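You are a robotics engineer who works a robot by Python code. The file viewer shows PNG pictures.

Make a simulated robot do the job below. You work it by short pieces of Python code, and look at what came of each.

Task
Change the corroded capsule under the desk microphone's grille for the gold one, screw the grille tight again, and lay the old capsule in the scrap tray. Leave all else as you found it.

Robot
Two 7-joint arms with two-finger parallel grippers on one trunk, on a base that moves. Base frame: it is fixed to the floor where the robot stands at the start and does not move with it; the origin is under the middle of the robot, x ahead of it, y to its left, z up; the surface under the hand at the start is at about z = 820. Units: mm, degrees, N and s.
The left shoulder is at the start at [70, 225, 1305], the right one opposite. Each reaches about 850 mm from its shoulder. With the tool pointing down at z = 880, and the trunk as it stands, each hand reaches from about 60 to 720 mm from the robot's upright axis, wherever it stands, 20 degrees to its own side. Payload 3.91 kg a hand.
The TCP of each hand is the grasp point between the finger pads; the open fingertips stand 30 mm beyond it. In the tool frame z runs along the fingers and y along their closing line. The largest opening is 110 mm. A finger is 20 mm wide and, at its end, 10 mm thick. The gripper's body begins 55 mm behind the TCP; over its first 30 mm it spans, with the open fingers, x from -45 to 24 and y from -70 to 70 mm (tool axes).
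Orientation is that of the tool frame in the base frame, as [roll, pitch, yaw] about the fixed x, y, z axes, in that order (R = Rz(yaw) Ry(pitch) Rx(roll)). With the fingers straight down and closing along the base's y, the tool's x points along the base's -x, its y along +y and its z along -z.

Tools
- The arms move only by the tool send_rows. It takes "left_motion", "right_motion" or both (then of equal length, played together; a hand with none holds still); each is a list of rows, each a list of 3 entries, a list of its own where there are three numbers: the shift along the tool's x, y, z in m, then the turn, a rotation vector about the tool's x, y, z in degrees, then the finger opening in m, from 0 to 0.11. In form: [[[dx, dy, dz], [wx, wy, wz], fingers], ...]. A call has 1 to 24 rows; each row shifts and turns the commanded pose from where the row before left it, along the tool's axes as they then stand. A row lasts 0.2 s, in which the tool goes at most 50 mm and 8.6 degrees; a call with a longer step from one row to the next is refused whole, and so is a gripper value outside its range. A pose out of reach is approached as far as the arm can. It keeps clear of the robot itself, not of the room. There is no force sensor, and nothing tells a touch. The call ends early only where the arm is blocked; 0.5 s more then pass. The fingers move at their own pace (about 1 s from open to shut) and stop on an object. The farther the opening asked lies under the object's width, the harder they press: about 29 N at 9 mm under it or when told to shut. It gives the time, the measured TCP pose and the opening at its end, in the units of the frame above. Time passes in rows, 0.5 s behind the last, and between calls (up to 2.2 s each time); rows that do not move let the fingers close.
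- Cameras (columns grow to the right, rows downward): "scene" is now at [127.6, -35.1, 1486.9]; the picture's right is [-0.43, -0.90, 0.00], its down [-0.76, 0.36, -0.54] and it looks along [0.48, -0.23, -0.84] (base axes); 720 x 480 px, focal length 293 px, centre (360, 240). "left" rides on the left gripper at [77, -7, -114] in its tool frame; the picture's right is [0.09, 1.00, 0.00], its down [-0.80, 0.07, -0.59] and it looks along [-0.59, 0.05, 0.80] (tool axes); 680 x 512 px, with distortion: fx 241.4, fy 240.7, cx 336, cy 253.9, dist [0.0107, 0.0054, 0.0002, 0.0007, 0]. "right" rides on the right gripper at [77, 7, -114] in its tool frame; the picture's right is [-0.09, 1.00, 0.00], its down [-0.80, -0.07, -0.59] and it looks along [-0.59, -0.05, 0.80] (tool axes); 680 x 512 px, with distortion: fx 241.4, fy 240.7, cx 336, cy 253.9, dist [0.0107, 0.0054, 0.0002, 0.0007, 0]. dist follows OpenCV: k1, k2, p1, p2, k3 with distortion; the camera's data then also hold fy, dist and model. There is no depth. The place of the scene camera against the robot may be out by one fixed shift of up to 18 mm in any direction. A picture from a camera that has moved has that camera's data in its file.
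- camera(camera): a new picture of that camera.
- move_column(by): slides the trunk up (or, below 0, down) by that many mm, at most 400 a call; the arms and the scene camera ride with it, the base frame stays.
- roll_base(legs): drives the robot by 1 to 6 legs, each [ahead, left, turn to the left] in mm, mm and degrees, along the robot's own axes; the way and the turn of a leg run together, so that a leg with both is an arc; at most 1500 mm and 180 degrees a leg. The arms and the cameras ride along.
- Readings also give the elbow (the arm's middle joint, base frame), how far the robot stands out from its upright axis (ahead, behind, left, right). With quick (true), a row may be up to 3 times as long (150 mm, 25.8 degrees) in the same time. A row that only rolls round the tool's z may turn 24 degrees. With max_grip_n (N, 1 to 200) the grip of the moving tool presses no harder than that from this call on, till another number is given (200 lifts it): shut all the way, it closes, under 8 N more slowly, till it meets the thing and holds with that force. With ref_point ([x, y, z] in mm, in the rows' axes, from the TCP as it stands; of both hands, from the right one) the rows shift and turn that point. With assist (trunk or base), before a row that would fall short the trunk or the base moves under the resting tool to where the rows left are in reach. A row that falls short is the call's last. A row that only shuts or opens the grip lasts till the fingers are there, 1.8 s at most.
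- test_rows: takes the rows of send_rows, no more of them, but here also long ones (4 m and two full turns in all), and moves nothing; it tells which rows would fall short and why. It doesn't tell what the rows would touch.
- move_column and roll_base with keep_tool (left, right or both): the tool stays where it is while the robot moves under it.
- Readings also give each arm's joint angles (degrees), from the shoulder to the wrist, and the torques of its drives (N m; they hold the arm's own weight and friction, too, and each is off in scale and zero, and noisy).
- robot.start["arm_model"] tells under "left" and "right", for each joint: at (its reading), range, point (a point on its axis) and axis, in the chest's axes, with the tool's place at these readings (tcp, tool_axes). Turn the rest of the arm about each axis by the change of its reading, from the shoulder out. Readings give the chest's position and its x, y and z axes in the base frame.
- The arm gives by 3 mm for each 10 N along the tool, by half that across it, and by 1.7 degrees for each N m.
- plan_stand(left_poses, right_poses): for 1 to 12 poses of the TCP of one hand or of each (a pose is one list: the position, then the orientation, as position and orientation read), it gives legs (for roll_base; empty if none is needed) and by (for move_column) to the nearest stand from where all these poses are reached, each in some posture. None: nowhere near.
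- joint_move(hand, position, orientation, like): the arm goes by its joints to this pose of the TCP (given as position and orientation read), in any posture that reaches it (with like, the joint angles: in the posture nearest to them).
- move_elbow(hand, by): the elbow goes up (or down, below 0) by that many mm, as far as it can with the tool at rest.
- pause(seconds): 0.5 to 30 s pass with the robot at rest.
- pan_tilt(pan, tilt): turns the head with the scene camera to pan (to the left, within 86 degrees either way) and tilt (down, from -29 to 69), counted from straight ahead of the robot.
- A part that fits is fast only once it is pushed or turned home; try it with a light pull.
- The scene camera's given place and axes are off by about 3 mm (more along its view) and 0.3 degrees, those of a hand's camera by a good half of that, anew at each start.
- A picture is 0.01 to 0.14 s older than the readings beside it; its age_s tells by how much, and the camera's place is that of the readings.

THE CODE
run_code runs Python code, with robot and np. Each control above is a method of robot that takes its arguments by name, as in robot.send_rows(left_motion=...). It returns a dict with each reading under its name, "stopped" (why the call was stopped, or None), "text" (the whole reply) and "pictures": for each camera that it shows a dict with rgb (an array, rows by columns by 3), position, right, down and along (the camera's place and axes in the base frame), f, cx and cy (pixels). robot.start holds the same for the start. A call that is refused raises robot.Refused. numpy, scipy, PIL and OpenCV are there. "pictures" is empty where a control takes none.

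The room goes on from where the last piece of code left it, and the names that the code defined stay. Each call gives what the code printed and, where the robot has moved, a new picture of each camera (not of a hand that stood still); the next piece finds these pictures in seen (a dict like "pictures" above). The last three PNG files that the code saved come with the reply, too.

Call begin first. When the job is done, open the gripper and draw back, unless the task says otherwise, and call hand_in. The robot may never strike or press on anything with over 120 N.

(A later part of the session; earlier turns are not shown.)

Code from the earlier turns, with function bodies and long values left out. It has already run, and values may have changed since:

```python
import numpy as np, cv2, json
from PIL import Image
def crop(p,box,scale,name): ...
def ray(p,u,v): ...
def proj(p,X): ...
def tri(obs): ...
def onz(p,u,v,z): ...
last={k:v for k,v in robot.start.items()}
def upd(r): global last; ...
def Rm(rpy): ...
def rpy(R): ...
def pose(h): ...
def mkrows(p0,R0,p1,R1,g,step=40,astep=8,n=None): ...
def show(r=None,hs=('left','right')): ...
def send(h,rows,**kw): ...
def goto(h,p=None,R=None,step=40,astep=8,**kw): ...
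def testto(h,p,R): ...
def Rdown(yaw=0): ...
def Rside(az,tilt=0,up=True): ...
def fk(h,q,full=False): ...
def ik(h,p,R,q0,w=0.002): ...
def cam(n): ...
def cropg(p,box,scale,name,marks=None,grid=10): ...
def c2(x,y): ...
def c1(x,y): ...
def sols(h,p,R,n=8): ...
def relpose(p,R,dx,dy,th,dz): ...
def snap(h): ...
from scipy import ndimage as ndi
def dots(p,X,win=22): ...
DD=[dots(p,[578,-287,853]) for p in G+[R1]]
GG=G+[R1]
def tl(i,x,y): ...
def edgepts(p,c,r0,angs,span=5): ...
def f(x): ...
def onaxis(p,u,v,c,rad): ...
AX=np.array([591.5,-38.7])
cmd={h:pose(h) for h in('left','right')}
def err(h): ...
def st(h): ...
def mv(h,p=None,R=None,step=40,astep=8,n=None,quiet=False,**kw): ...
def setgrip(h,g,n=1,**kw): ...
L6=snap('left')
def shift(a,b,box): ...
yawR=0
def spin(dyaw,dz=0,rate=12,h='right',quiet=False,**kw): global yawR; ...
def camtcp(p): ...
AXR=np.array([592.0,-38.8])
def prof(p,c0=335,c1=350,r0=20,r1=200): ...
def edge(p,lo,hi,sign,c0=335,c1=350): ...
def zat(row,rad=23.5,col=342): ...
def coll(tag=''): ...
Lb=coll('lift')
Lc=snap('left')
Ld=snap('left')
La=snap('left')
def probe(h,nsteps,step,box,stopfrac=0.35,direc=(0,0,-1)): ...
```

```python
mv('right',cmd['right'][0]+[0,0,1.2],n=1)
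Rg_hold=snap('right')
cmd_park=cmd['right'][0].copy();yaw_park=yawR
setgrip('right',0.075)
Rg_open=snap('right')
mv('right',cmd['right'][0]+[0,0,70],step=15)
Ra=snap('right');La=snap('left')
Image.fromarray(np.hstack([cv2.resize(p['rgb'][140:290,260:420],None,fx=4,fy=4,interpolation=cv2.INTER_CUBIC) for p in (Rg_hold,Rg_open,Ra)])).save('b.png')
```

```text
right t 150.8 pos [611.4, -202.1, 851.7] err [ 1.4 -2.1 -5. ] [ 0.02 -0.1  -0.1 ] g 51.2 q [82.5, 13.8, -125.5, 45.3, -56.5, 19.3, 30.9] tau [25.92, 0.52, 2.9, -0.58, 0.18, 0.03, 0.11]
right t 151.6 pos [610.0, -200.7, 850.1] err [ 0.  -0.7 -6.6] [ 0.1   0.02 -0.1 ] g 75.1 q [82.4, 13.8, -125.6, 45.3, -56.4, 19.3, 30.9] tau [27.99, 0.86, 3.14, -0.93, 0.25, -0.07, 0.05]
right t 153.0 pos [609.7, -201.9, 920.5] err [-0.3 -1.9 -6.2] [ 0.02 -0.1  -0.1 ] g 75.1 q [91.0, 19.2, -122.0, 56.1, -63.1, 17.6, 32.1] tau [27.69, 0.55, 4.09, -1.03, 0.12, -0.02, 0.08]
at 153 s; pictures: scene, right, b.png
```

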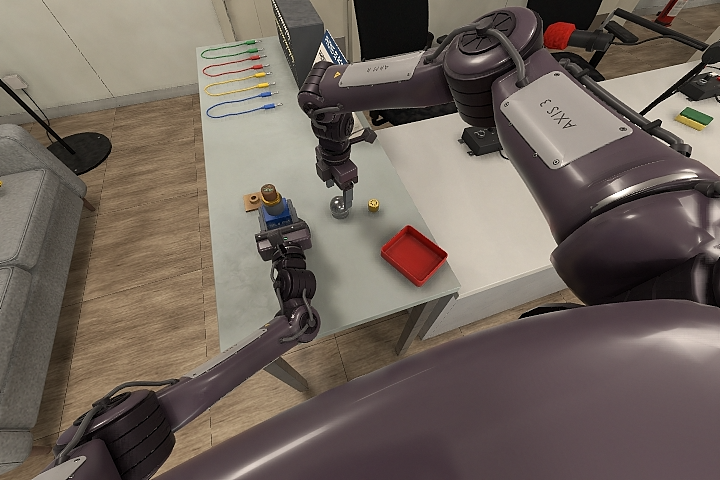

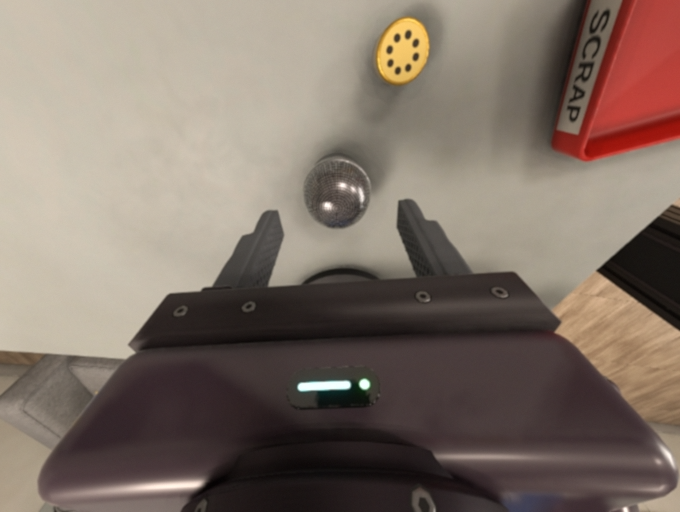

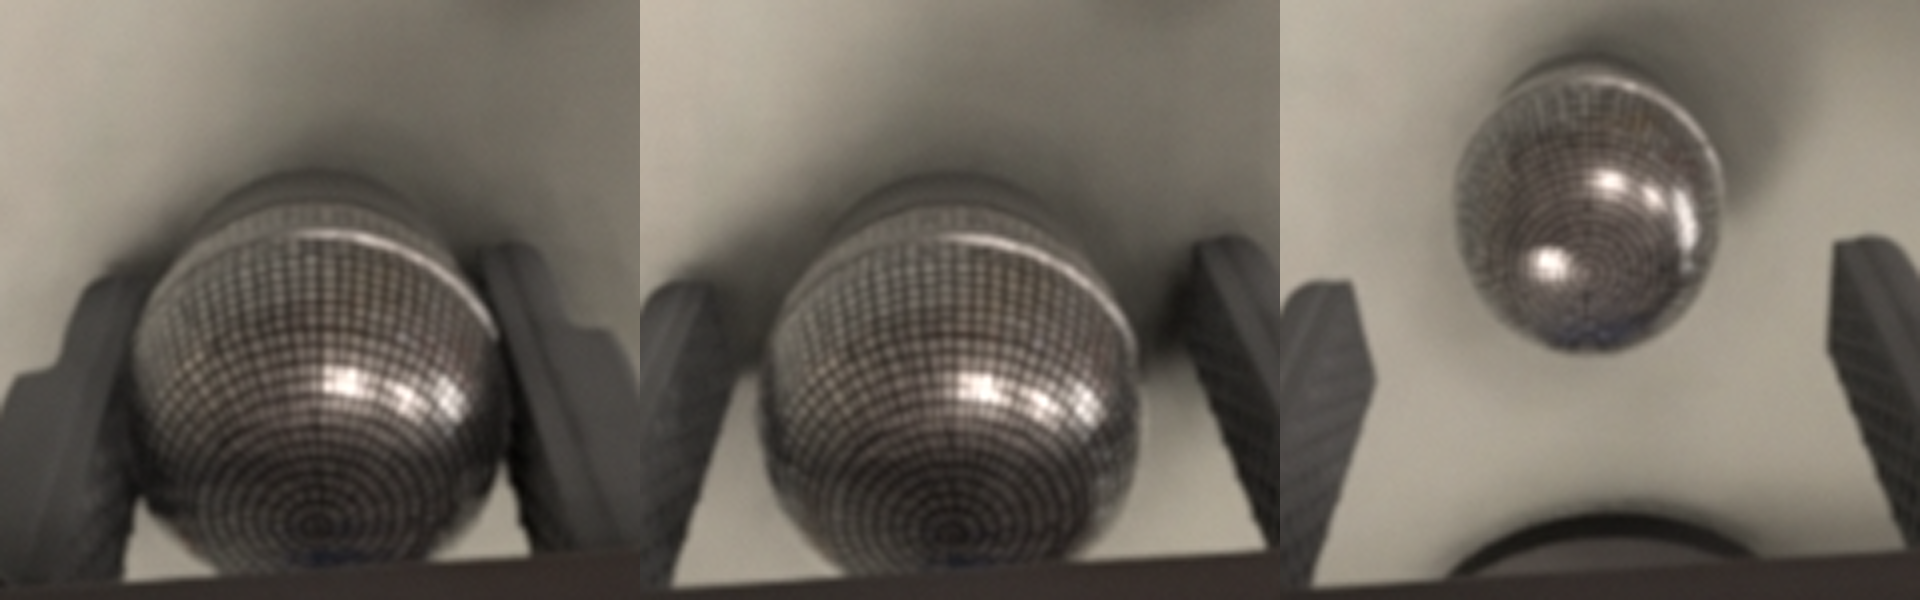

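```python
mv('right',[610,-200,1085],step=45)
spin(174-yawR,rate=20)
mv('right',[*AXR,1075],step=40)
setgrip('right',0.05)
mv('right',[*AXR,1050],step=15)
Ra=snap('right');La=snap('left')
cropg(Ra,(280,140,400,260),7,'a.png')
for nm,v,rad in [('cap top',37,15),('cap bot',122.5,15),('neck top',123,19),('shoulder',151,22)]:
    print(nm,onaxis(L6,350,v,AX+[0,-1],rad))
```

```text
right t 154.2 pos [609.1, -201.4, 1079.8] err [-0.9 -1.4 -5.2] [ 0.11 -0.08 -0.1 ] g 75.1 q [110.1, 21.8, -122.5, 65.2, -75.0, 27.0, 32.8] tau [26.14, -0.71, 4.21, -1.97, 0.06, 0.06, -0.03]
right t 155.6 pos [609.6, -203.2, 1079.5] err [-0.4 -3.2 -5.5] [ 0.31  0.07 -0.1 ] g 75.1 q [115.1, 20.1, -132.1, 68.7, -66.8, 33.5, -36.9] tau [26.62, -0.55, 4.25, -2.08, 0.34, -0.07, 0.06]
right t 157.0 pos [591.7, -38.5, 1070.2] err [-0.3  0.3 -4.8] [ 0.39 -0.14 -0.3 ] g 75.1 q [109.8, 1.9, -123.5, 61.9, -69.3, 32.5, -23.5] tau [25.76, 2.17, 3.72, -2.42, 0.18, 0.04, -0.01]
right t 157.9 pos [591.4, -40.2, 1070.3] err [-0.6 -1.4 -4.7] [ 0.31  0.07 -0.2 ] g 50.2 q [109.8, 1.9, -123.5, 61.9, -69.4, 32.6, -23.6] tau [26.47, 2.34, 3.75, -2.46, 0.17, -0.02, 0.01]
right t 158.8 pos [592.0, -39.0, 1044.1] err [ 0.  -0.2 -5.9] [ 0.07 -0.31 -0.3 ] g 50.2 q [107.1, 2.0, -123.9, 62.1, -67.5, 29.9, -22.7] tau [26.86, 2.51, 3.9, -2.21, 0.25, -0.1, 0.08]
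cap top [ 576.8  -36.3 1007.6]
cap bot [576.4 -39.1 985.2]
neck top [572.4 -38.4 985.5]
shoulder [569.3 -38.9 977.2]
at 159 s; pictures: scene, right, left, a.png
```

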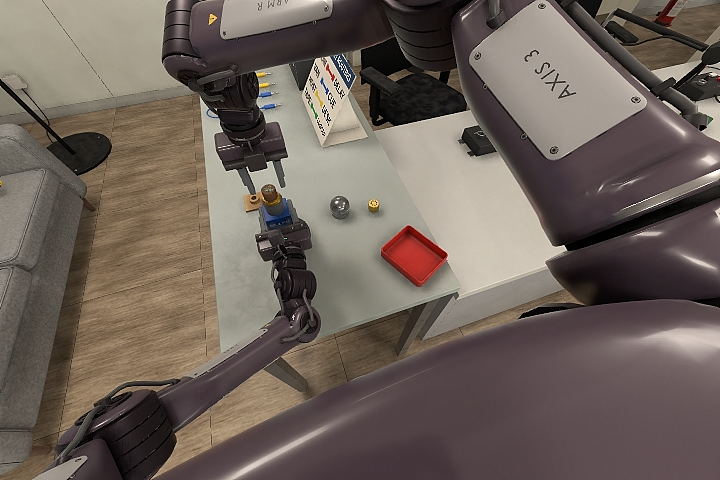

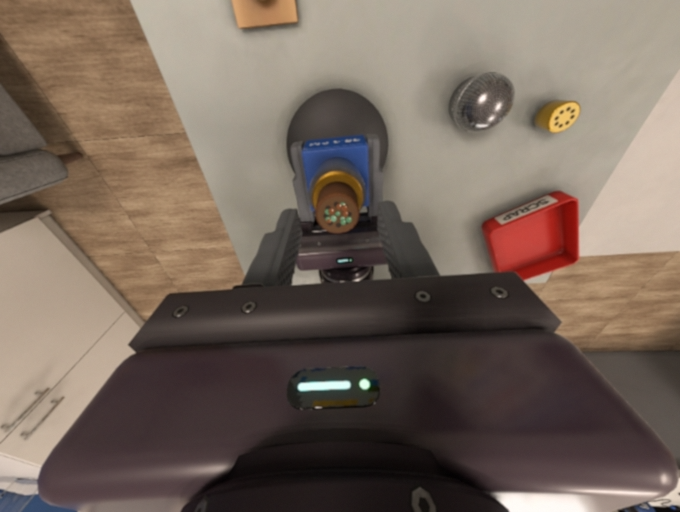

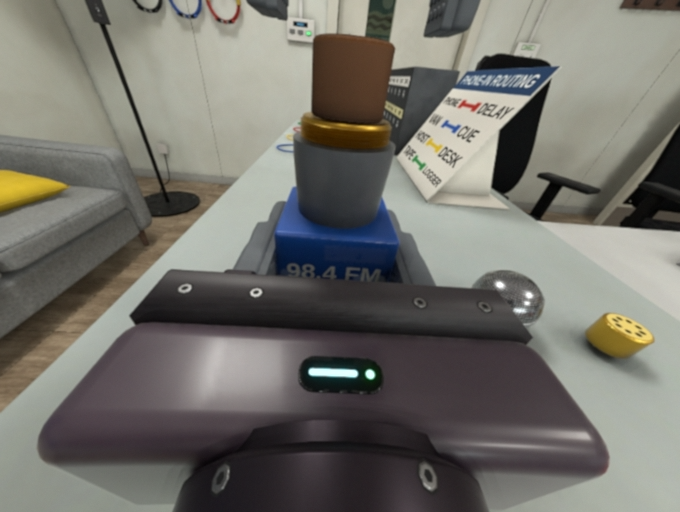

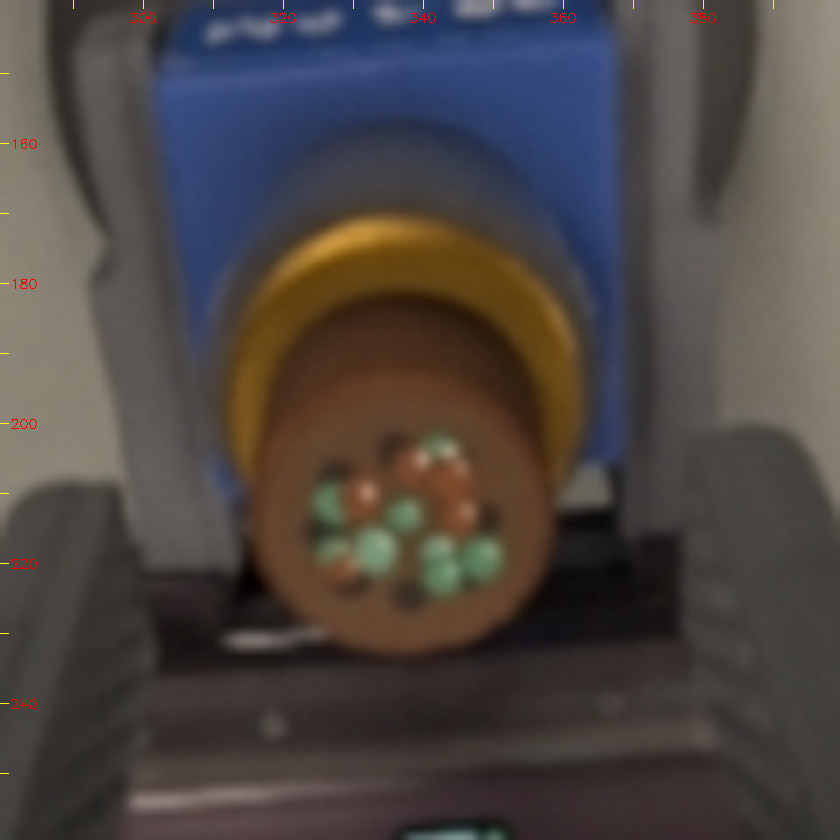

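```python
setgrip('right',0.042)
mv('right',[*AXR,1025],step=10)
Ra=snap('right');La=snap('left')
def intool(p,u,v,ztool,h='right'):
    # point in nominal tool frame on plane z=ztool, using nominal mount
    s=1 if h=='right' else -1
    rt=np.array([-0.0875*s,0.9962,0]);al=np.array([-0.5927,-0.0510*s,0.8038]);al/=np.linalg.norm(al);rt-=al*(rt@al);rt/=np.linalg.norm(rt);dn=np.cross(al,rt)
    q=dict(p,position=np.array([77,7*s,-114.]),right=rt,down=dn,along=al)
    o,d=ray(q,u,v);return (o+d*(ztool-o[2])/d[2]).round(2)
print('pole reference',intool(Ra,339.1,270.06,-22))
cropg(Ra,(280,160,400,280),7,'a.png')
cropg(La,(260,0,450,170),5,'b.png')
```

```text
right t 159.5 pos [592.3, -39.0, 1044.3] err [ 0.3 -0.2 -5.7] [ 0.07 -0.31 -0.3 ] g 42.0 q [107.1, 1.9, -123.9, 61.9, -67.5, 30.0, -22.8] tau [26.23, 1.94, 3.97, -2.0, 0.18, -0.03, 0.01]
right t 160.6 pos [592.7, -40.4, 1019.0] err [ 0.7 -1.6 -6. ] [ 0.07 -0.31 -0.3 ] g 42.0 q [104.3, 1.4, -124.6, 60.8, -65.8, 28.3, -22.5] tau [26.3, 1.77, 4.0, -1.86, 0.24, -0.12, 0.1]
pole reference [ -0.99   1.83 -22.  ]
at 161 s; pictures: scene, right, a.png, b.png
```

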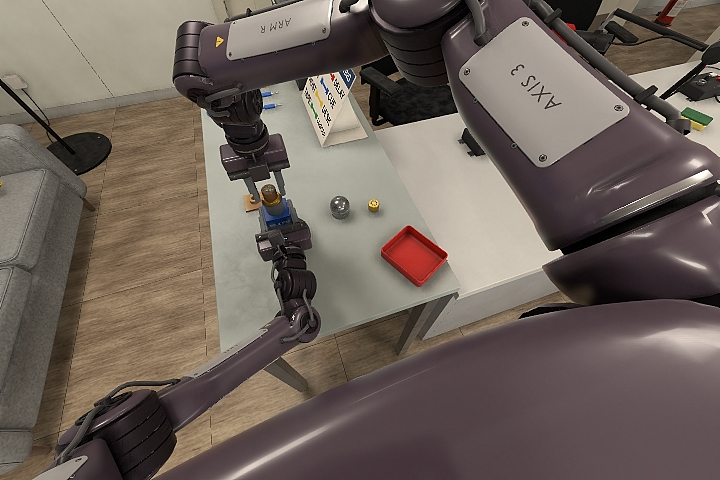

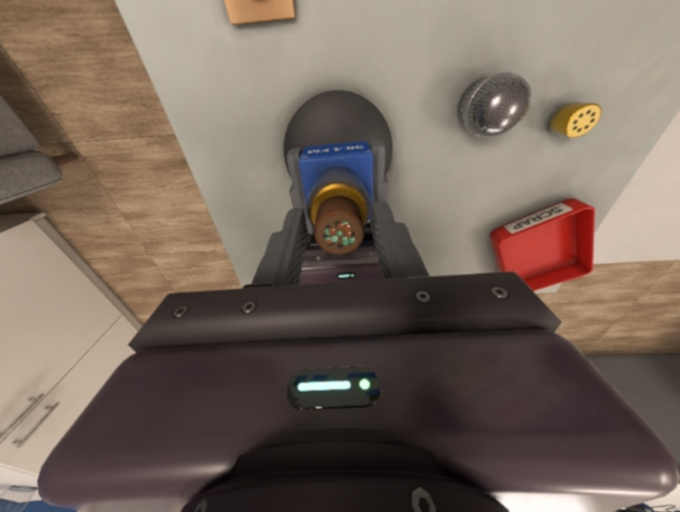

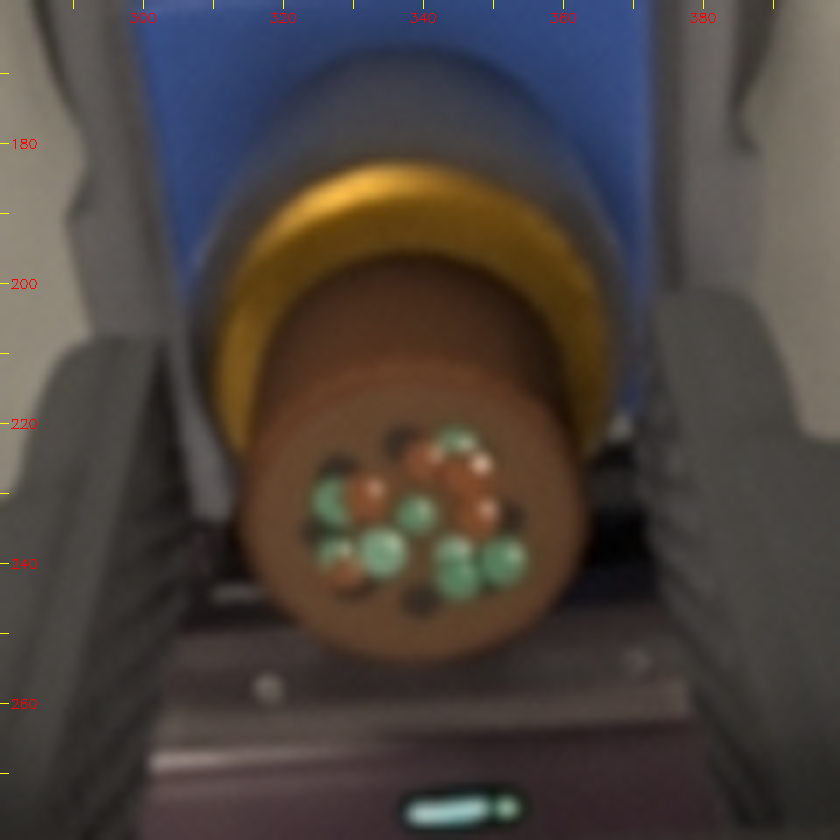

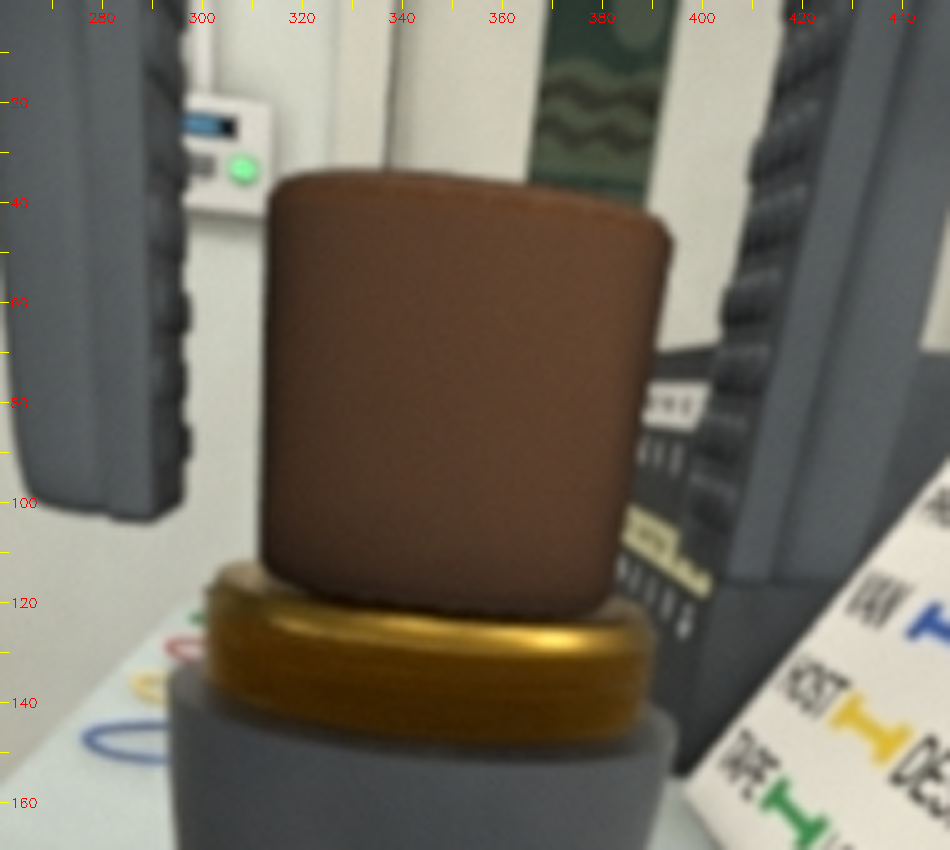

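```python
print(intool(Ra,338.4,233.8,11.4))
Rcap_open=Ra;Lcap_open=La;cmd_cap=cmd['right'][0].copy()
setgrip('right',0.0)
Rcap=snap('right');Lcap=snap('left')
mv('right',cmd['right'][0]+[0,0,3],n=3);upd(robot.pause(seconds=0.5));st('right');st('left')
Lb=snap('left')
Image.fromarray(np.hstack([cv2.resize(p['rgb'][0:180,260:450],None,fx=4,fy=4,interpolation=cv2.INTER_CUBIC) for p in (Lcap,Lb)])).save('a.png')
```

```text
[-0.39  1.82 11.4 ]
right t 161.5 pos [593.1, -40.6, 1019.1] err [ 1.1 -1.8 -5.9] [ 0.  -0.  -0.2] g 28.7 q [104.2, 1.2, -124.7, 60.4, -65.9, 28.6, -22.8] tau [26.88, 1.94, 3.81, -2.13, 0.2, -0.05, 0.02]
right t 162.6 pos [593.0, -41.1, 1021.6] err [ 1.  -2.3 -6.4] [ 0.  -0.  -0.3] g 28.7 q [104.6, 1.4, -124.5, 60.7, -66.1, 28.7, -22.8] tau [26.21, 1.02, 3.58, -2.24, 0.18, 0.06, -0.04]
right t 163.1 pos [593.2, -40.7, 1021.1] err [ 1.2 -1.9 -6.9] [ 0.  -0.  -0.2] g 28.7 q [104.6, 1.3, -124.6, 60.5, -66.1, 28.8, -22.9] tau [26.71, 2.01, 3.78, -2.1, 0.22, -0.03, 0.03]
left t 163.1 pos [591.9, -39.0, 923.2] err [-0.4  1.4  0.2] [-0.01 -0.4   0.1 ] g 56.1 q [32.5, 3.9, -89.2, 58.7, 64.8, -21.3, -138.5] tau [14.72, -7.96, 5.08, 7.85, 0.77, 1.23, -0.16]
at 163 s; pictures: scene, right, a.png
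```

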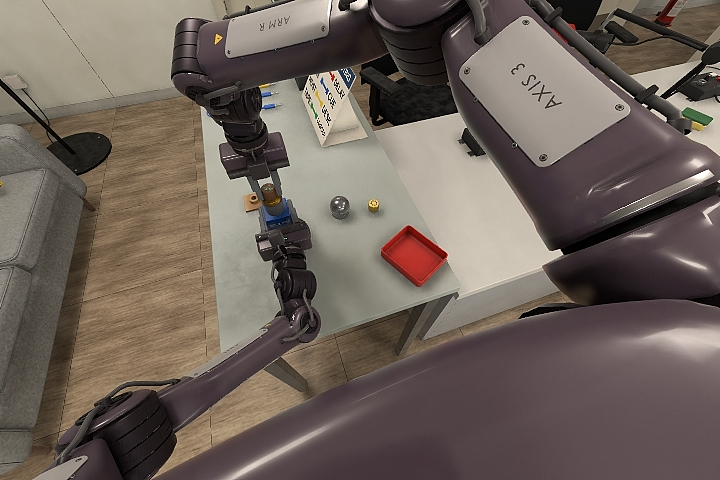

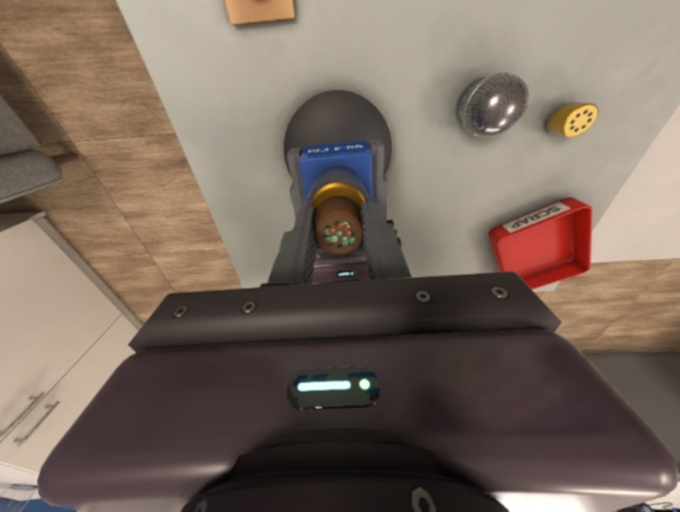

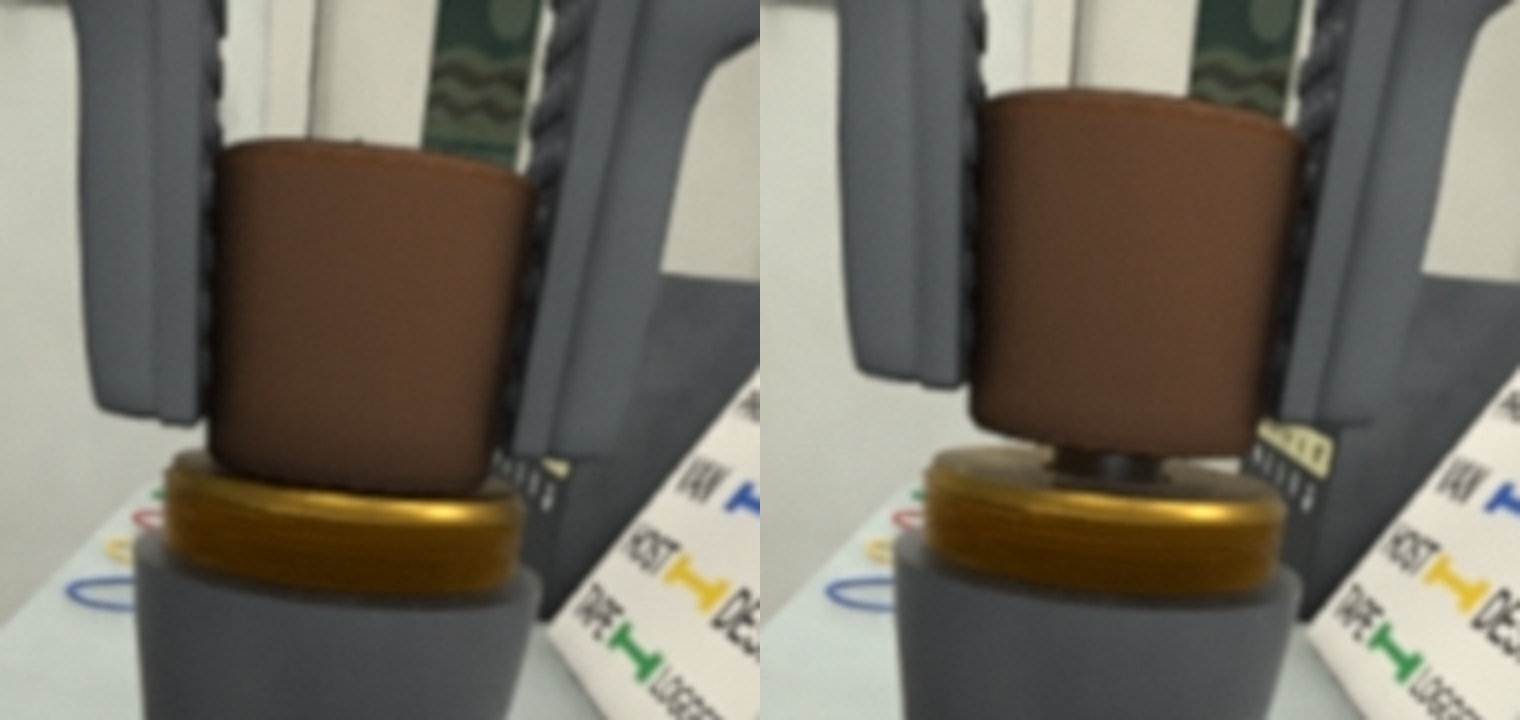

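```python
Lc3=Lb
mv('right',cmd['right'][0]+[0,0,5],n=3);Lc8=snap('left');Rc8=snap('right')
mv('right',cmd['right'][0]+[0,0,7],n=3);Lc15=snap('left');Rc15=snap('right')
Image.fromarray(np.hstack([cv2.resize(p['rgb'][0:180,260:450],None,fx=4,fy=4,interpolation=cv2.INTER_CUBIC) for p in (Lc8,Lc15)])).save('a.png')
```

```text
right t 164.0 pos [592.0, -39.9, 1027.1] err [ 0.  -1.1 -5.9] [ 0.  -0.  -0.3] g 28.7 q [105.1, 1.3, -124.4, 60.6, -66.6, 29.2, -22.9] tau [27.2, 1.36, 3.63, -2.38, 0.12, -0.05, 0.03]
right t 164.8 pos [592.5, -40.3, 1036.0] err [ 0.5 -1.5 -4. ] [ 0.  -0.  -0.3] g 28.7 q [105.8, 1.5, -124.1, 60.9, -67.1, 29.5, -23.1] tau [27.55, 1.79, 3.77, -2.14, 0.08, 0.02, 0.01]
at 165 s; pictures: scene, right, a.png
```

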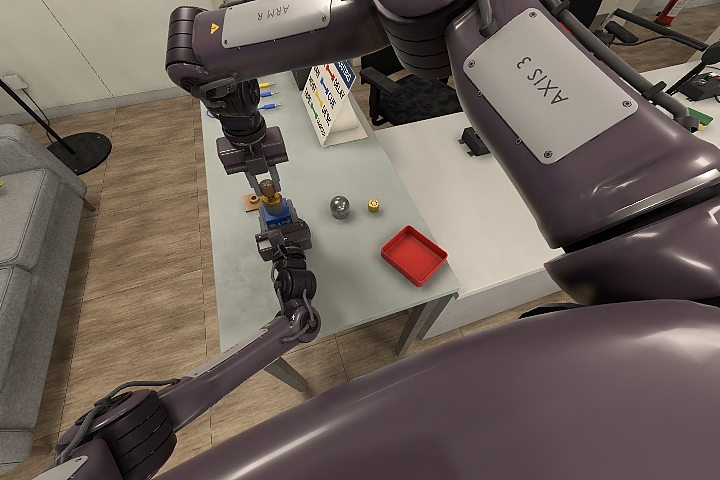

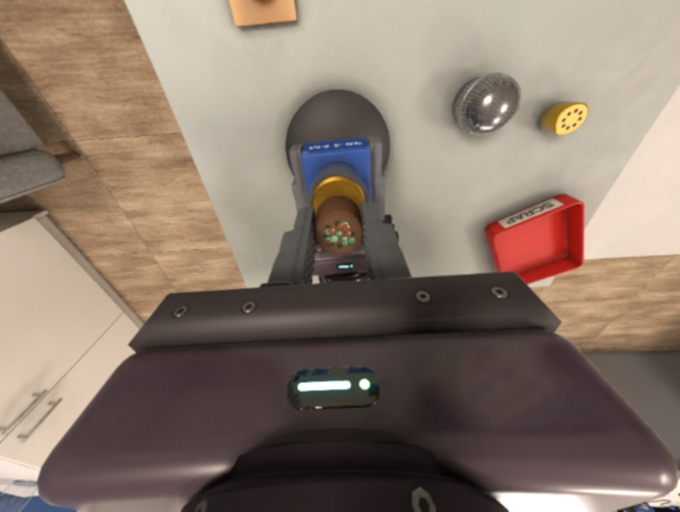

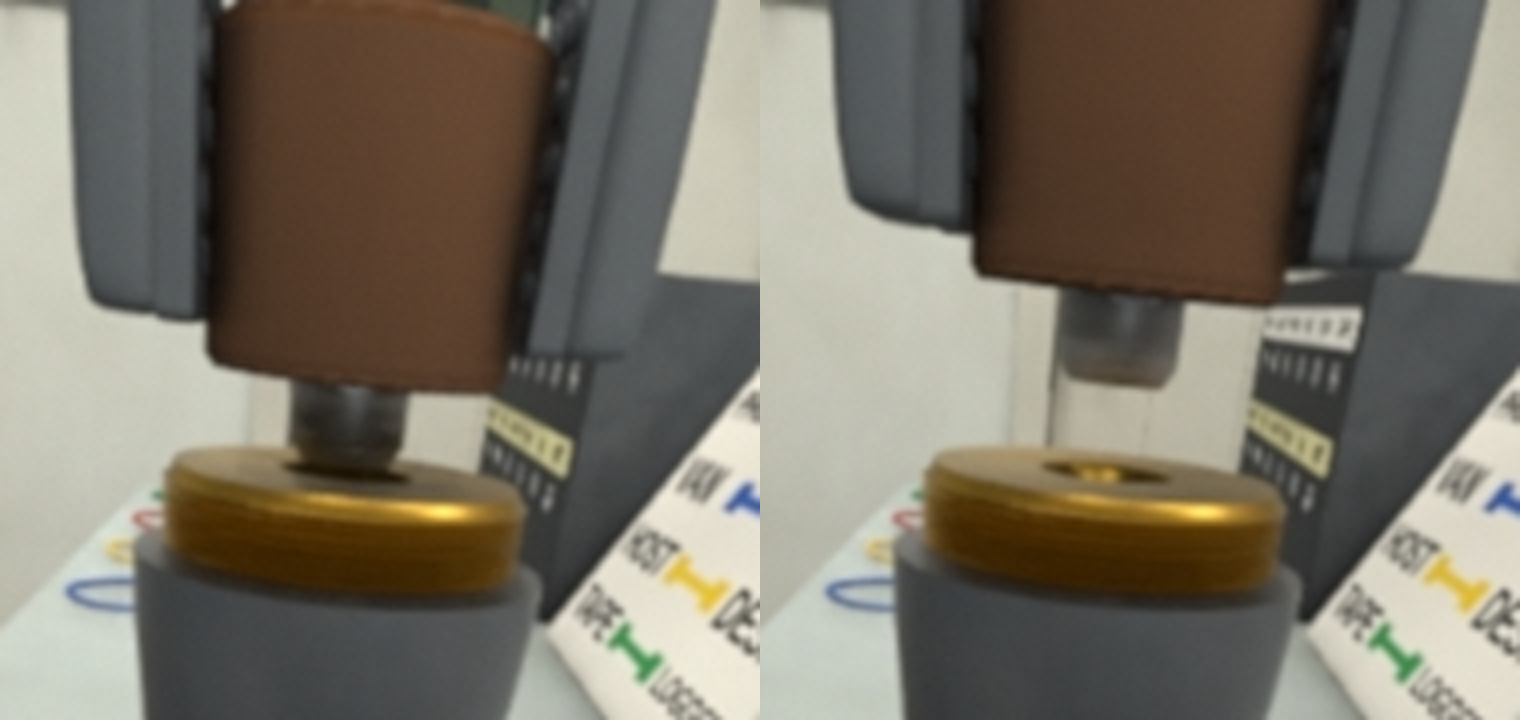

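```python
mv('right',[*AXR,1075],step=15)
mv('right',[520,-230,1075],step=40)
spin(110-yawR,rate=16)
mv('right',[398,-305,1000],step=40)
mv('right',[398,-305,925],step=30)
Ra=snap('right');Lempty=snap('left')
cropg(Ra,(200,80,480,300),4,'a.png',marks=[[398,-306.5,823]])
```

```text
right t 165.8 pos [592.3, -39.9, 1070.2] err [ 0.3 -1.1 -4.8] [-0.01 -0.1  -0.2 ] g 28.7 q [109.5, 1.8, -123.0, 61.5, -70.1, 31.9, -24.1] tau [26.44, 1.9, 3.76, -2.62, 0.17, 0.04, 0.01]
right t 167.6 pos [519.0, -232.5, 1069.4] err [-1.  -2.5 -5.6] [ 0.  -0.  -0.2] g 28.7 q [120.6, 38.0, -128.8, 96.0, -68.6, 21.3, -29.8] tau [21.57, -2.19, 5.36, -1.54, 0.05, 0.04, 0.03]
right t 169.2 pos [519.5, -232.2, 1069.4] err [-0.5 -2.2 -5.6] [ 0.13 -0.06 -0.1 ] g 28.7 q [114.5, 40.8, -119.5, 94.4, -75.3, 17.1, 31.2] tau [22.47, -1.8, 5.65, -0.86, 0.22, -0.03, -0.03]
right t 170.7 pos [397.1, -303.0, 994.1] err [-0.9  2.  -5.9] [ 0.16 -0.15 -0.  ] g 28.7 q [114.4, 66.3, -128.6, 118.5, -71.1, 0.8, 29.1] tau [14.44, -3.36, 5.34, 0.8, 0.04, 0.07, 0.09]
right t 171.7 pos [396.6, -304.9, 918.1] err [-1.4  0.1 -6.9] [ 0.13 -0.06 -0.  ] g 28.7 q [99.4, 64.1, -125.6, 112.6, -63.0, -6.3, 25.7] tau [16.22, -0.51, 4.97, 1.82, 0.23, -0.07, -0.02]
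at 172 s; pictures: scene, right, left, a.png
```

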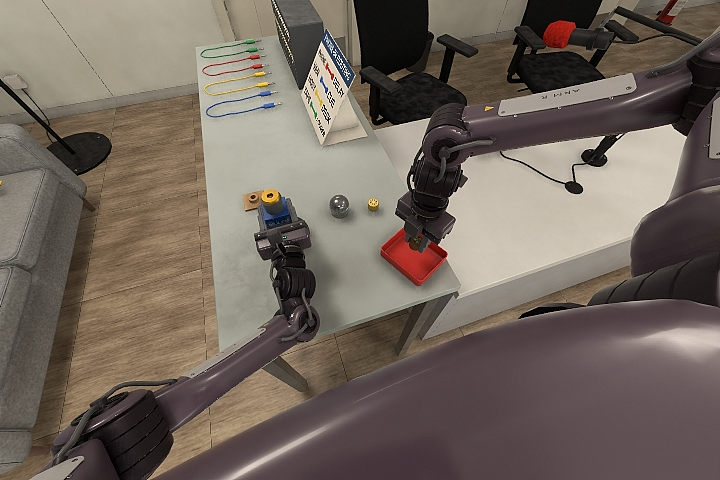

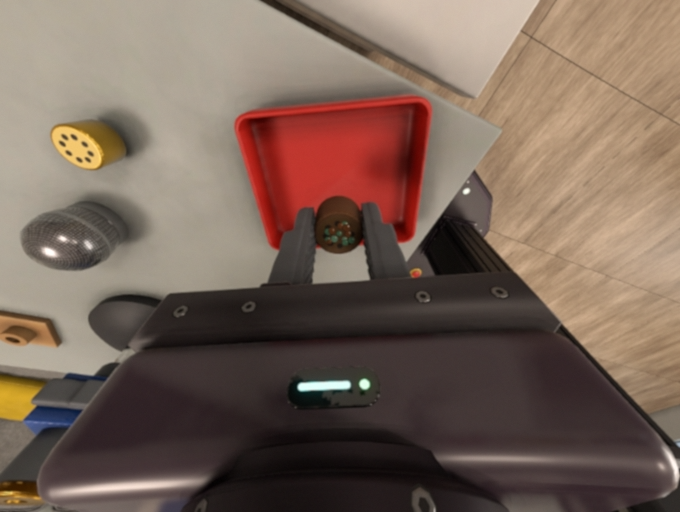

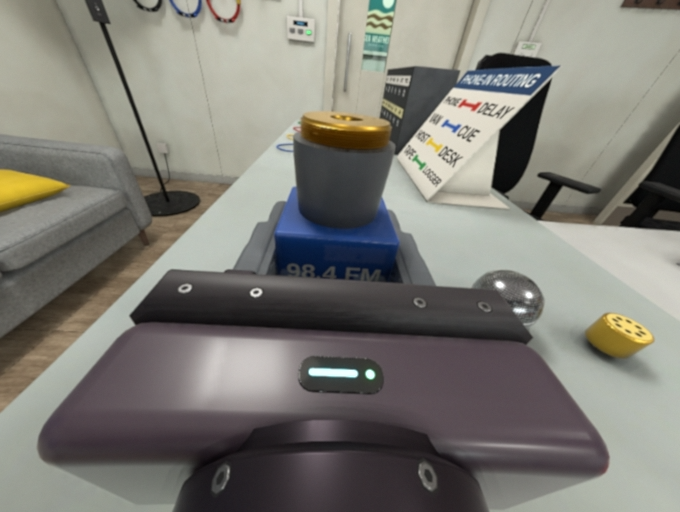

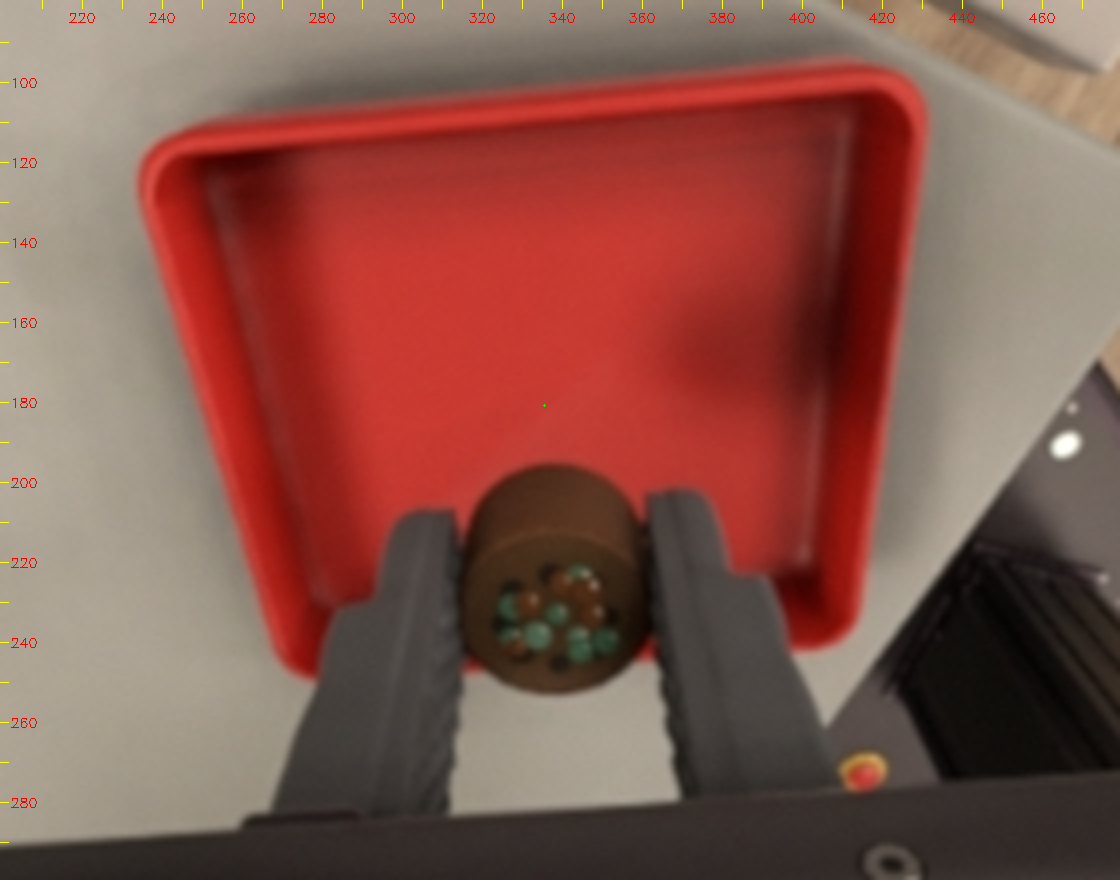

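```python
mv('right',[398,-305,878],step=12)
def probe2(h,nsteps,step,box,drop=2.0):
    prev=snap(h);t0=last[h+'_joint torques'][0]
    for i in range(nsteps):
        mv(h,cmd[h][0]+np.array([0,0,-step]),n=1,quiet=True);upd(robot.pause(seconds=0.5))
        p=snap(h);s,cc=shift(prev,p,box);m=np.linalg.norm(s);prev=p;tau=last[h+'_joint torques']
        print(i,'cmd z',cmd[h][0][2].round(1),'read',last[h+'_position'],'shift',s,round(m,2),'tau',tau[:6])
        if tau[0]<t0-drop and m<0.8: return True
    return False
print(probe2('right',9,1.5,(10,120,120,260),drop=1.0))
```

```text
right t 173.1 pos [397.9, -305.5, 873.2] err [-0.1 -0.5 -4.8] [ 0.16 -0.15 -0.  ] g 28.7 q [89.4, 61.5, -123.2, 106.7, -57.2, -9.6, 22.5] tau [16.75, 0.89, 4.76, 2.2, 0.04, 0.01, 0.09]
0 cmd z 876.5 read [396.9, -305.7, 870.0] shift [-1.64  1.  ] 1.92 tau [16.54, 0.44, 4.9, 1.84, 0.13, -0.03]
1 cmd z 875.0 read [397.1, -305.1, 868.3] shift [-3.21  1.49] 3.54 tau [16.23, 0.92, 4.94, 2.04, 0.15, -0.01]
2 cmd z 873.5 read [397.0, -305.8, 868.0] shift [-1.48  1.  ] 1.79 tau [16.19, 0.47, 4.93, 1.86, 0.17, -0.02]
3 cmd z 872.0 read [398.6, -306.4, 865.6] shift [-3.38  1.45] 3.68 tau [16.38, 1.01, 4.94, 1.87, 0.18, -0.01]
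4 cmd z 870.5 read [397.4, -305.1, 864.5] shift [-1.65  0.99] 1.92 tau [15.32, 0.39, 4.42, 1.87, 0.27, 0.0]
5 cmd z 869.0 read [397.3, -305.0, 864.5] shift [ 0.24 -0.26] 0.35 tau [13.55, 0.64, 3.86, 2.08, 0.26, 0.19]
True
at 179 s; pictures: scene, right
```

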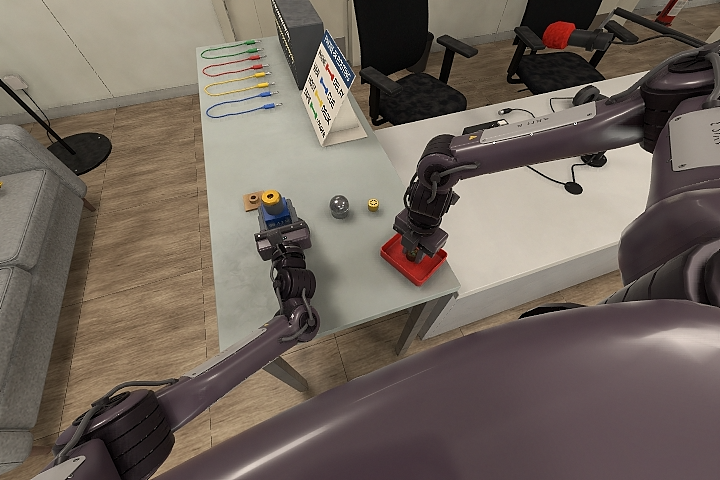

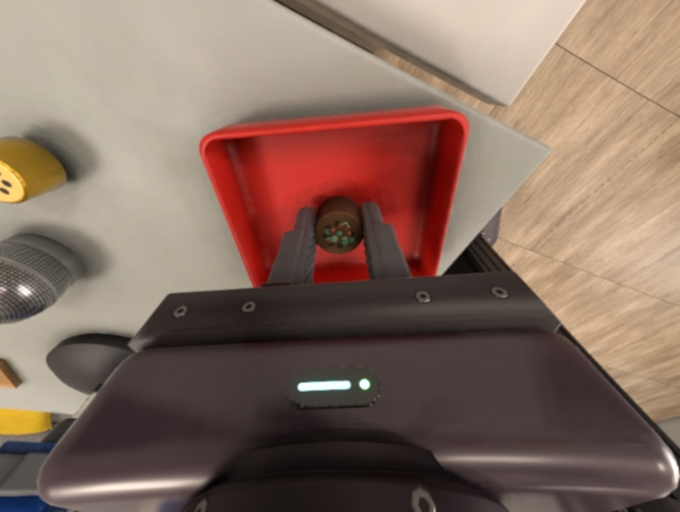

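```python
mv('right',cmd['right'][0]+[0,0,1.5],n=1)
setgrip('right',0.05)
mv('right',[398,-305,960],step=20)
Ra=snap('right')
mv('right',[580.3,-286.7,960],step=40)
spin(84-yawR,rate=13)
mv('right',[580.3,-286.7,900],step=20)
Rb=snap('right')
cropg(Ra,(200,80,480,300),3,'a.png')
d=dots(Rb,[580,-288.2,849],30);print(len(d),d.mean(0))
zt=Rb['tp'][2]-849
print(np.mean([intool(Rb,*x,zt) for x in d],0),zt)
# ring radius from the earlier views
for p,dd in zip(GG,DD):
    w=np.array([onz(p,*x,849) for x in dd]);print(np.linalg.norm(w-w.mean(0),axis=1).mean().round(2),end=' ')
w=np.array([intool(Rb,*x,zt) for x in d]);print('now',np.linalg.norm(w-w.mean(0),axis=1).mean().round(2))
```

```text
right t 178.9 pos [397.3, -305.0, 864.5] err [-0.7  0.  -6. ] [ 0.07 -0.19 -0.  ] g 28.7 q [88.4, 61.0, -123.3, 105.7, -56.1, -9.8, 22.0] tau [15.67, 0.47, 4.59, 1.56, 0.02, -0.02, -0.02]
right t 179.7 pos [397.1, -305.3, 862.8] err [-0.9 -0.3 -7.7] [ 0.13 -0.06 -0.  ] g 49.5 q [88.2, 60.9, -123.3, 105.5, -56.1, -9.6, 21.9] tau [16.08, 0.67, 4.91, 2.13, 0.16, -0.09, 0.05]
right t 181.1 pos [396.5, -306.5, 952.2] err [-1.5 -1.5 -7.8] [ 0.26 -0.12 -0.  ] g 49.5 q [98.3, 67.6, -117.0, 114.9, -70.7, -5.2, 25.7] tau [14.58, -1.49, 5.43, 1.39, 0.16, 0.03, 0.01]
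right t 182.7 pos [580.2, -288.9, 953.8] err [-0.1 -2.2 -6.2] [ 0.22 -0.03 -0.  ] g 49.5 q [94.5, 36.5, -116.3, 68.6, -68.8, 11.9, 13.5] tau [24.45, -0.72, 4.9, -0.39, 0.28, -0.1, 0.0]
right t 183.7 pos [580.1, -288.5, 954.0] err [-0.2 -1.8 -6. ] [ 0.07 -0.31 -0.2 ] g 49.5 q [92.9, 37.4, -112.7, 68.7, -70.6, 9.3, 38.8] tau [24.82, 0.5, 4.81, -0.32, 0.18, 0.05, -0.01]
right t 184.8 pos [578.8, -287.5, 893.2] err [-1.5 -0.8 -6.8] [ 0.08 -0.21 -0.1 ] g 49.5 q [85.7, 34.3, -113.5, 62.5, -64.7, 8.2, 37.0] tau [25.03, 0.68, 4.62, 0.07, 0.26, -0.11, 0.05]
8 [338.16419107 206.93056965]
[ 1.68    2.1125 44.2   ] 44.200000000000045
7.97 8.0 7.98 8.03 8.01 7.9 now 8.06
at 185 s; pictures: scene, right, left, a.png
```

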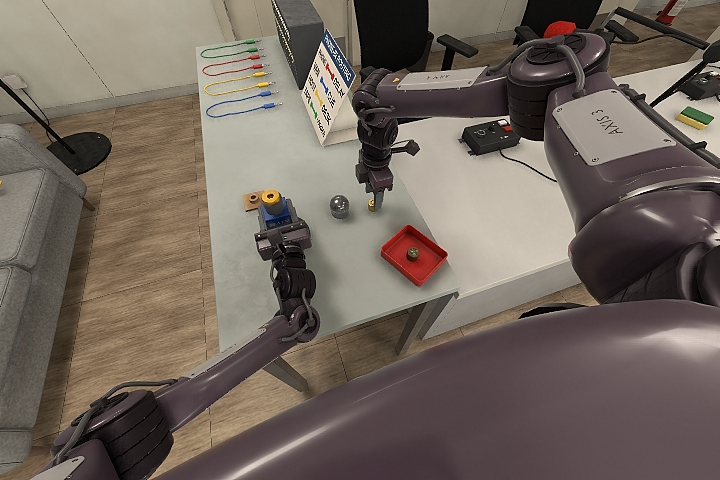

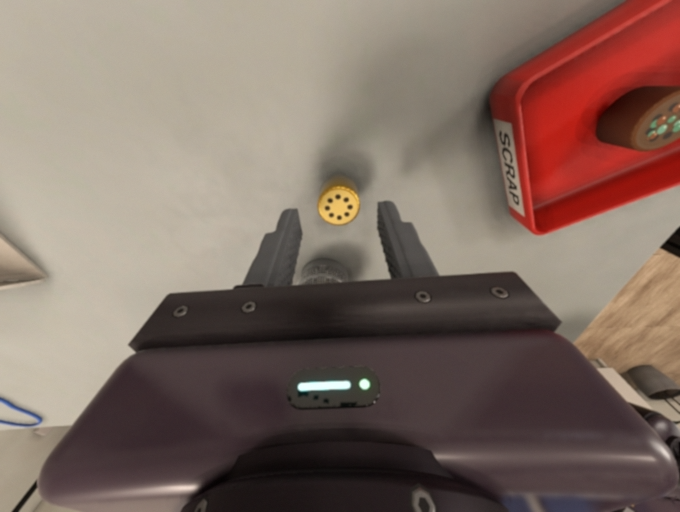

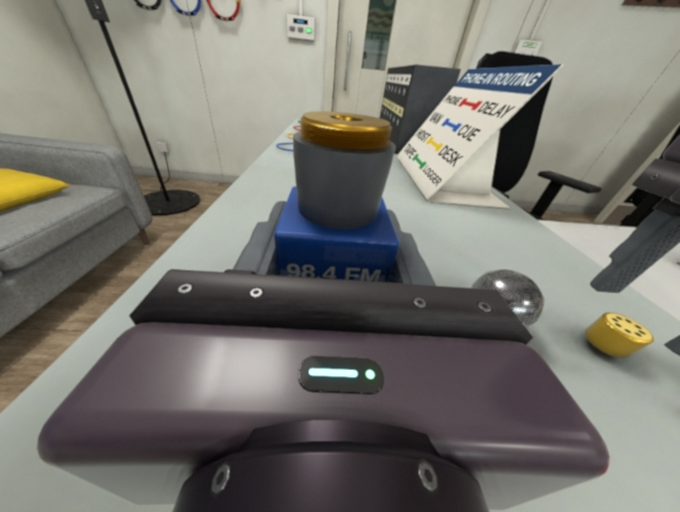

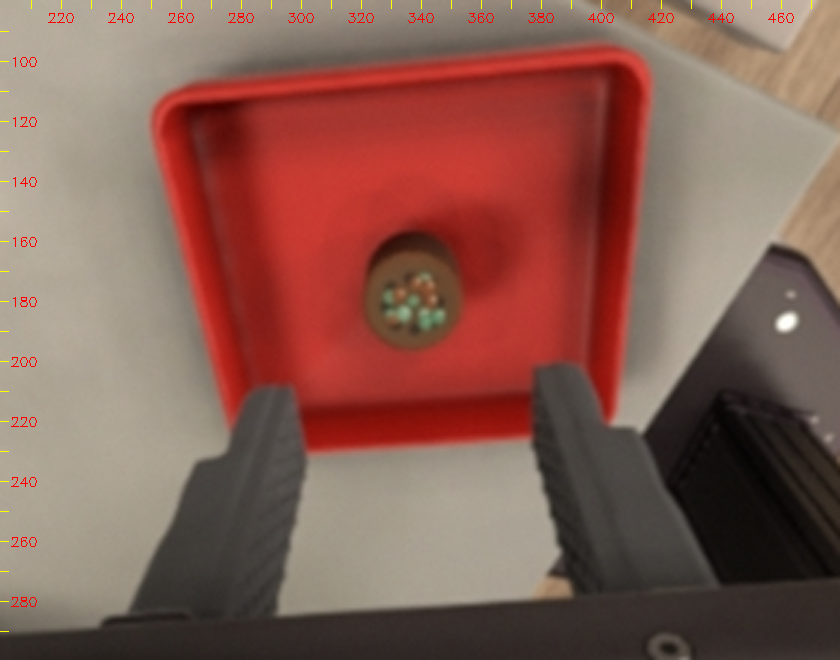

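```python
R=cmd['right'][1]
mv('right',cmd['right'][0]+R@np.array([2.6,0.3,32]),step=10)
def goldpose(p,guess=(338.4,233.8)):
    win=32;u,v=int(guess[0]),int(guess[1])
    im=p['rgb'][v-win:v+win,u-win:u+win].astype(float);g=im[...,0]+im[...,1]
    bg=np.median(g[win-4:win+4,win-4:win+4]);gold=(g>0.72*bg)&(im[...,0]-im[...,2]>35)
    holes=ndi.binary_fill_holes(gold)&~gold;lab,n=ndi.label(holes);out=[]
    for i in range(1,n+1):
        if not 6<(lab==i).sum()<60: continue
        m=ndi.binary_dilation(lab==i);w=np.clip(bg-g,0,None)*m
        cy,cx=ndi.center_of_mass(w);out.append((cx+u-win,cy+v-win))
    d=np.array(out);print('dots',len(d),d.mean(0).round(2))
    w=np.array([intool(p,*x,11.4) for x in d]);rad=np.linalg.norm(w-w.mean(0),axis=1).mean()
    z=(11.4+114)*8.0/rad-114
    print('at 11.4',w.mean(0).round(2),'radius',rad.round(2),'z by size',z.round(1))
    return d
Rb=snap('right');d=goldpose(Rb)
Image.fromarray(np.hstack([cv2.resize(p['rgb'][160:280,280:400],None,fx=6,fy=6,interpolation=cv2.INTER_CUBIC) for p in (Rcap_open,Rb)])).save('a.png')
```

```text
right t 185.9 pos [578.2, -289.0, 861.6] err [-1.5  0.3 -6.4] [ 0.07 -0.31 -0.1 ] g 49.5 q [81.9, 32.5, -114.0, 58.6, -61.5, 8.0, 35.8] tau [25.03, 1.24, 4.33, 0.31, 0.27, -0.1, 0.05]
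dots 8 [336.88 234.35]
at 11.4 [-0.83  0.86 11.4 ] radius 8.05 z by size 10.6
at 186 s; pictures: scene, right, left, a.png
```

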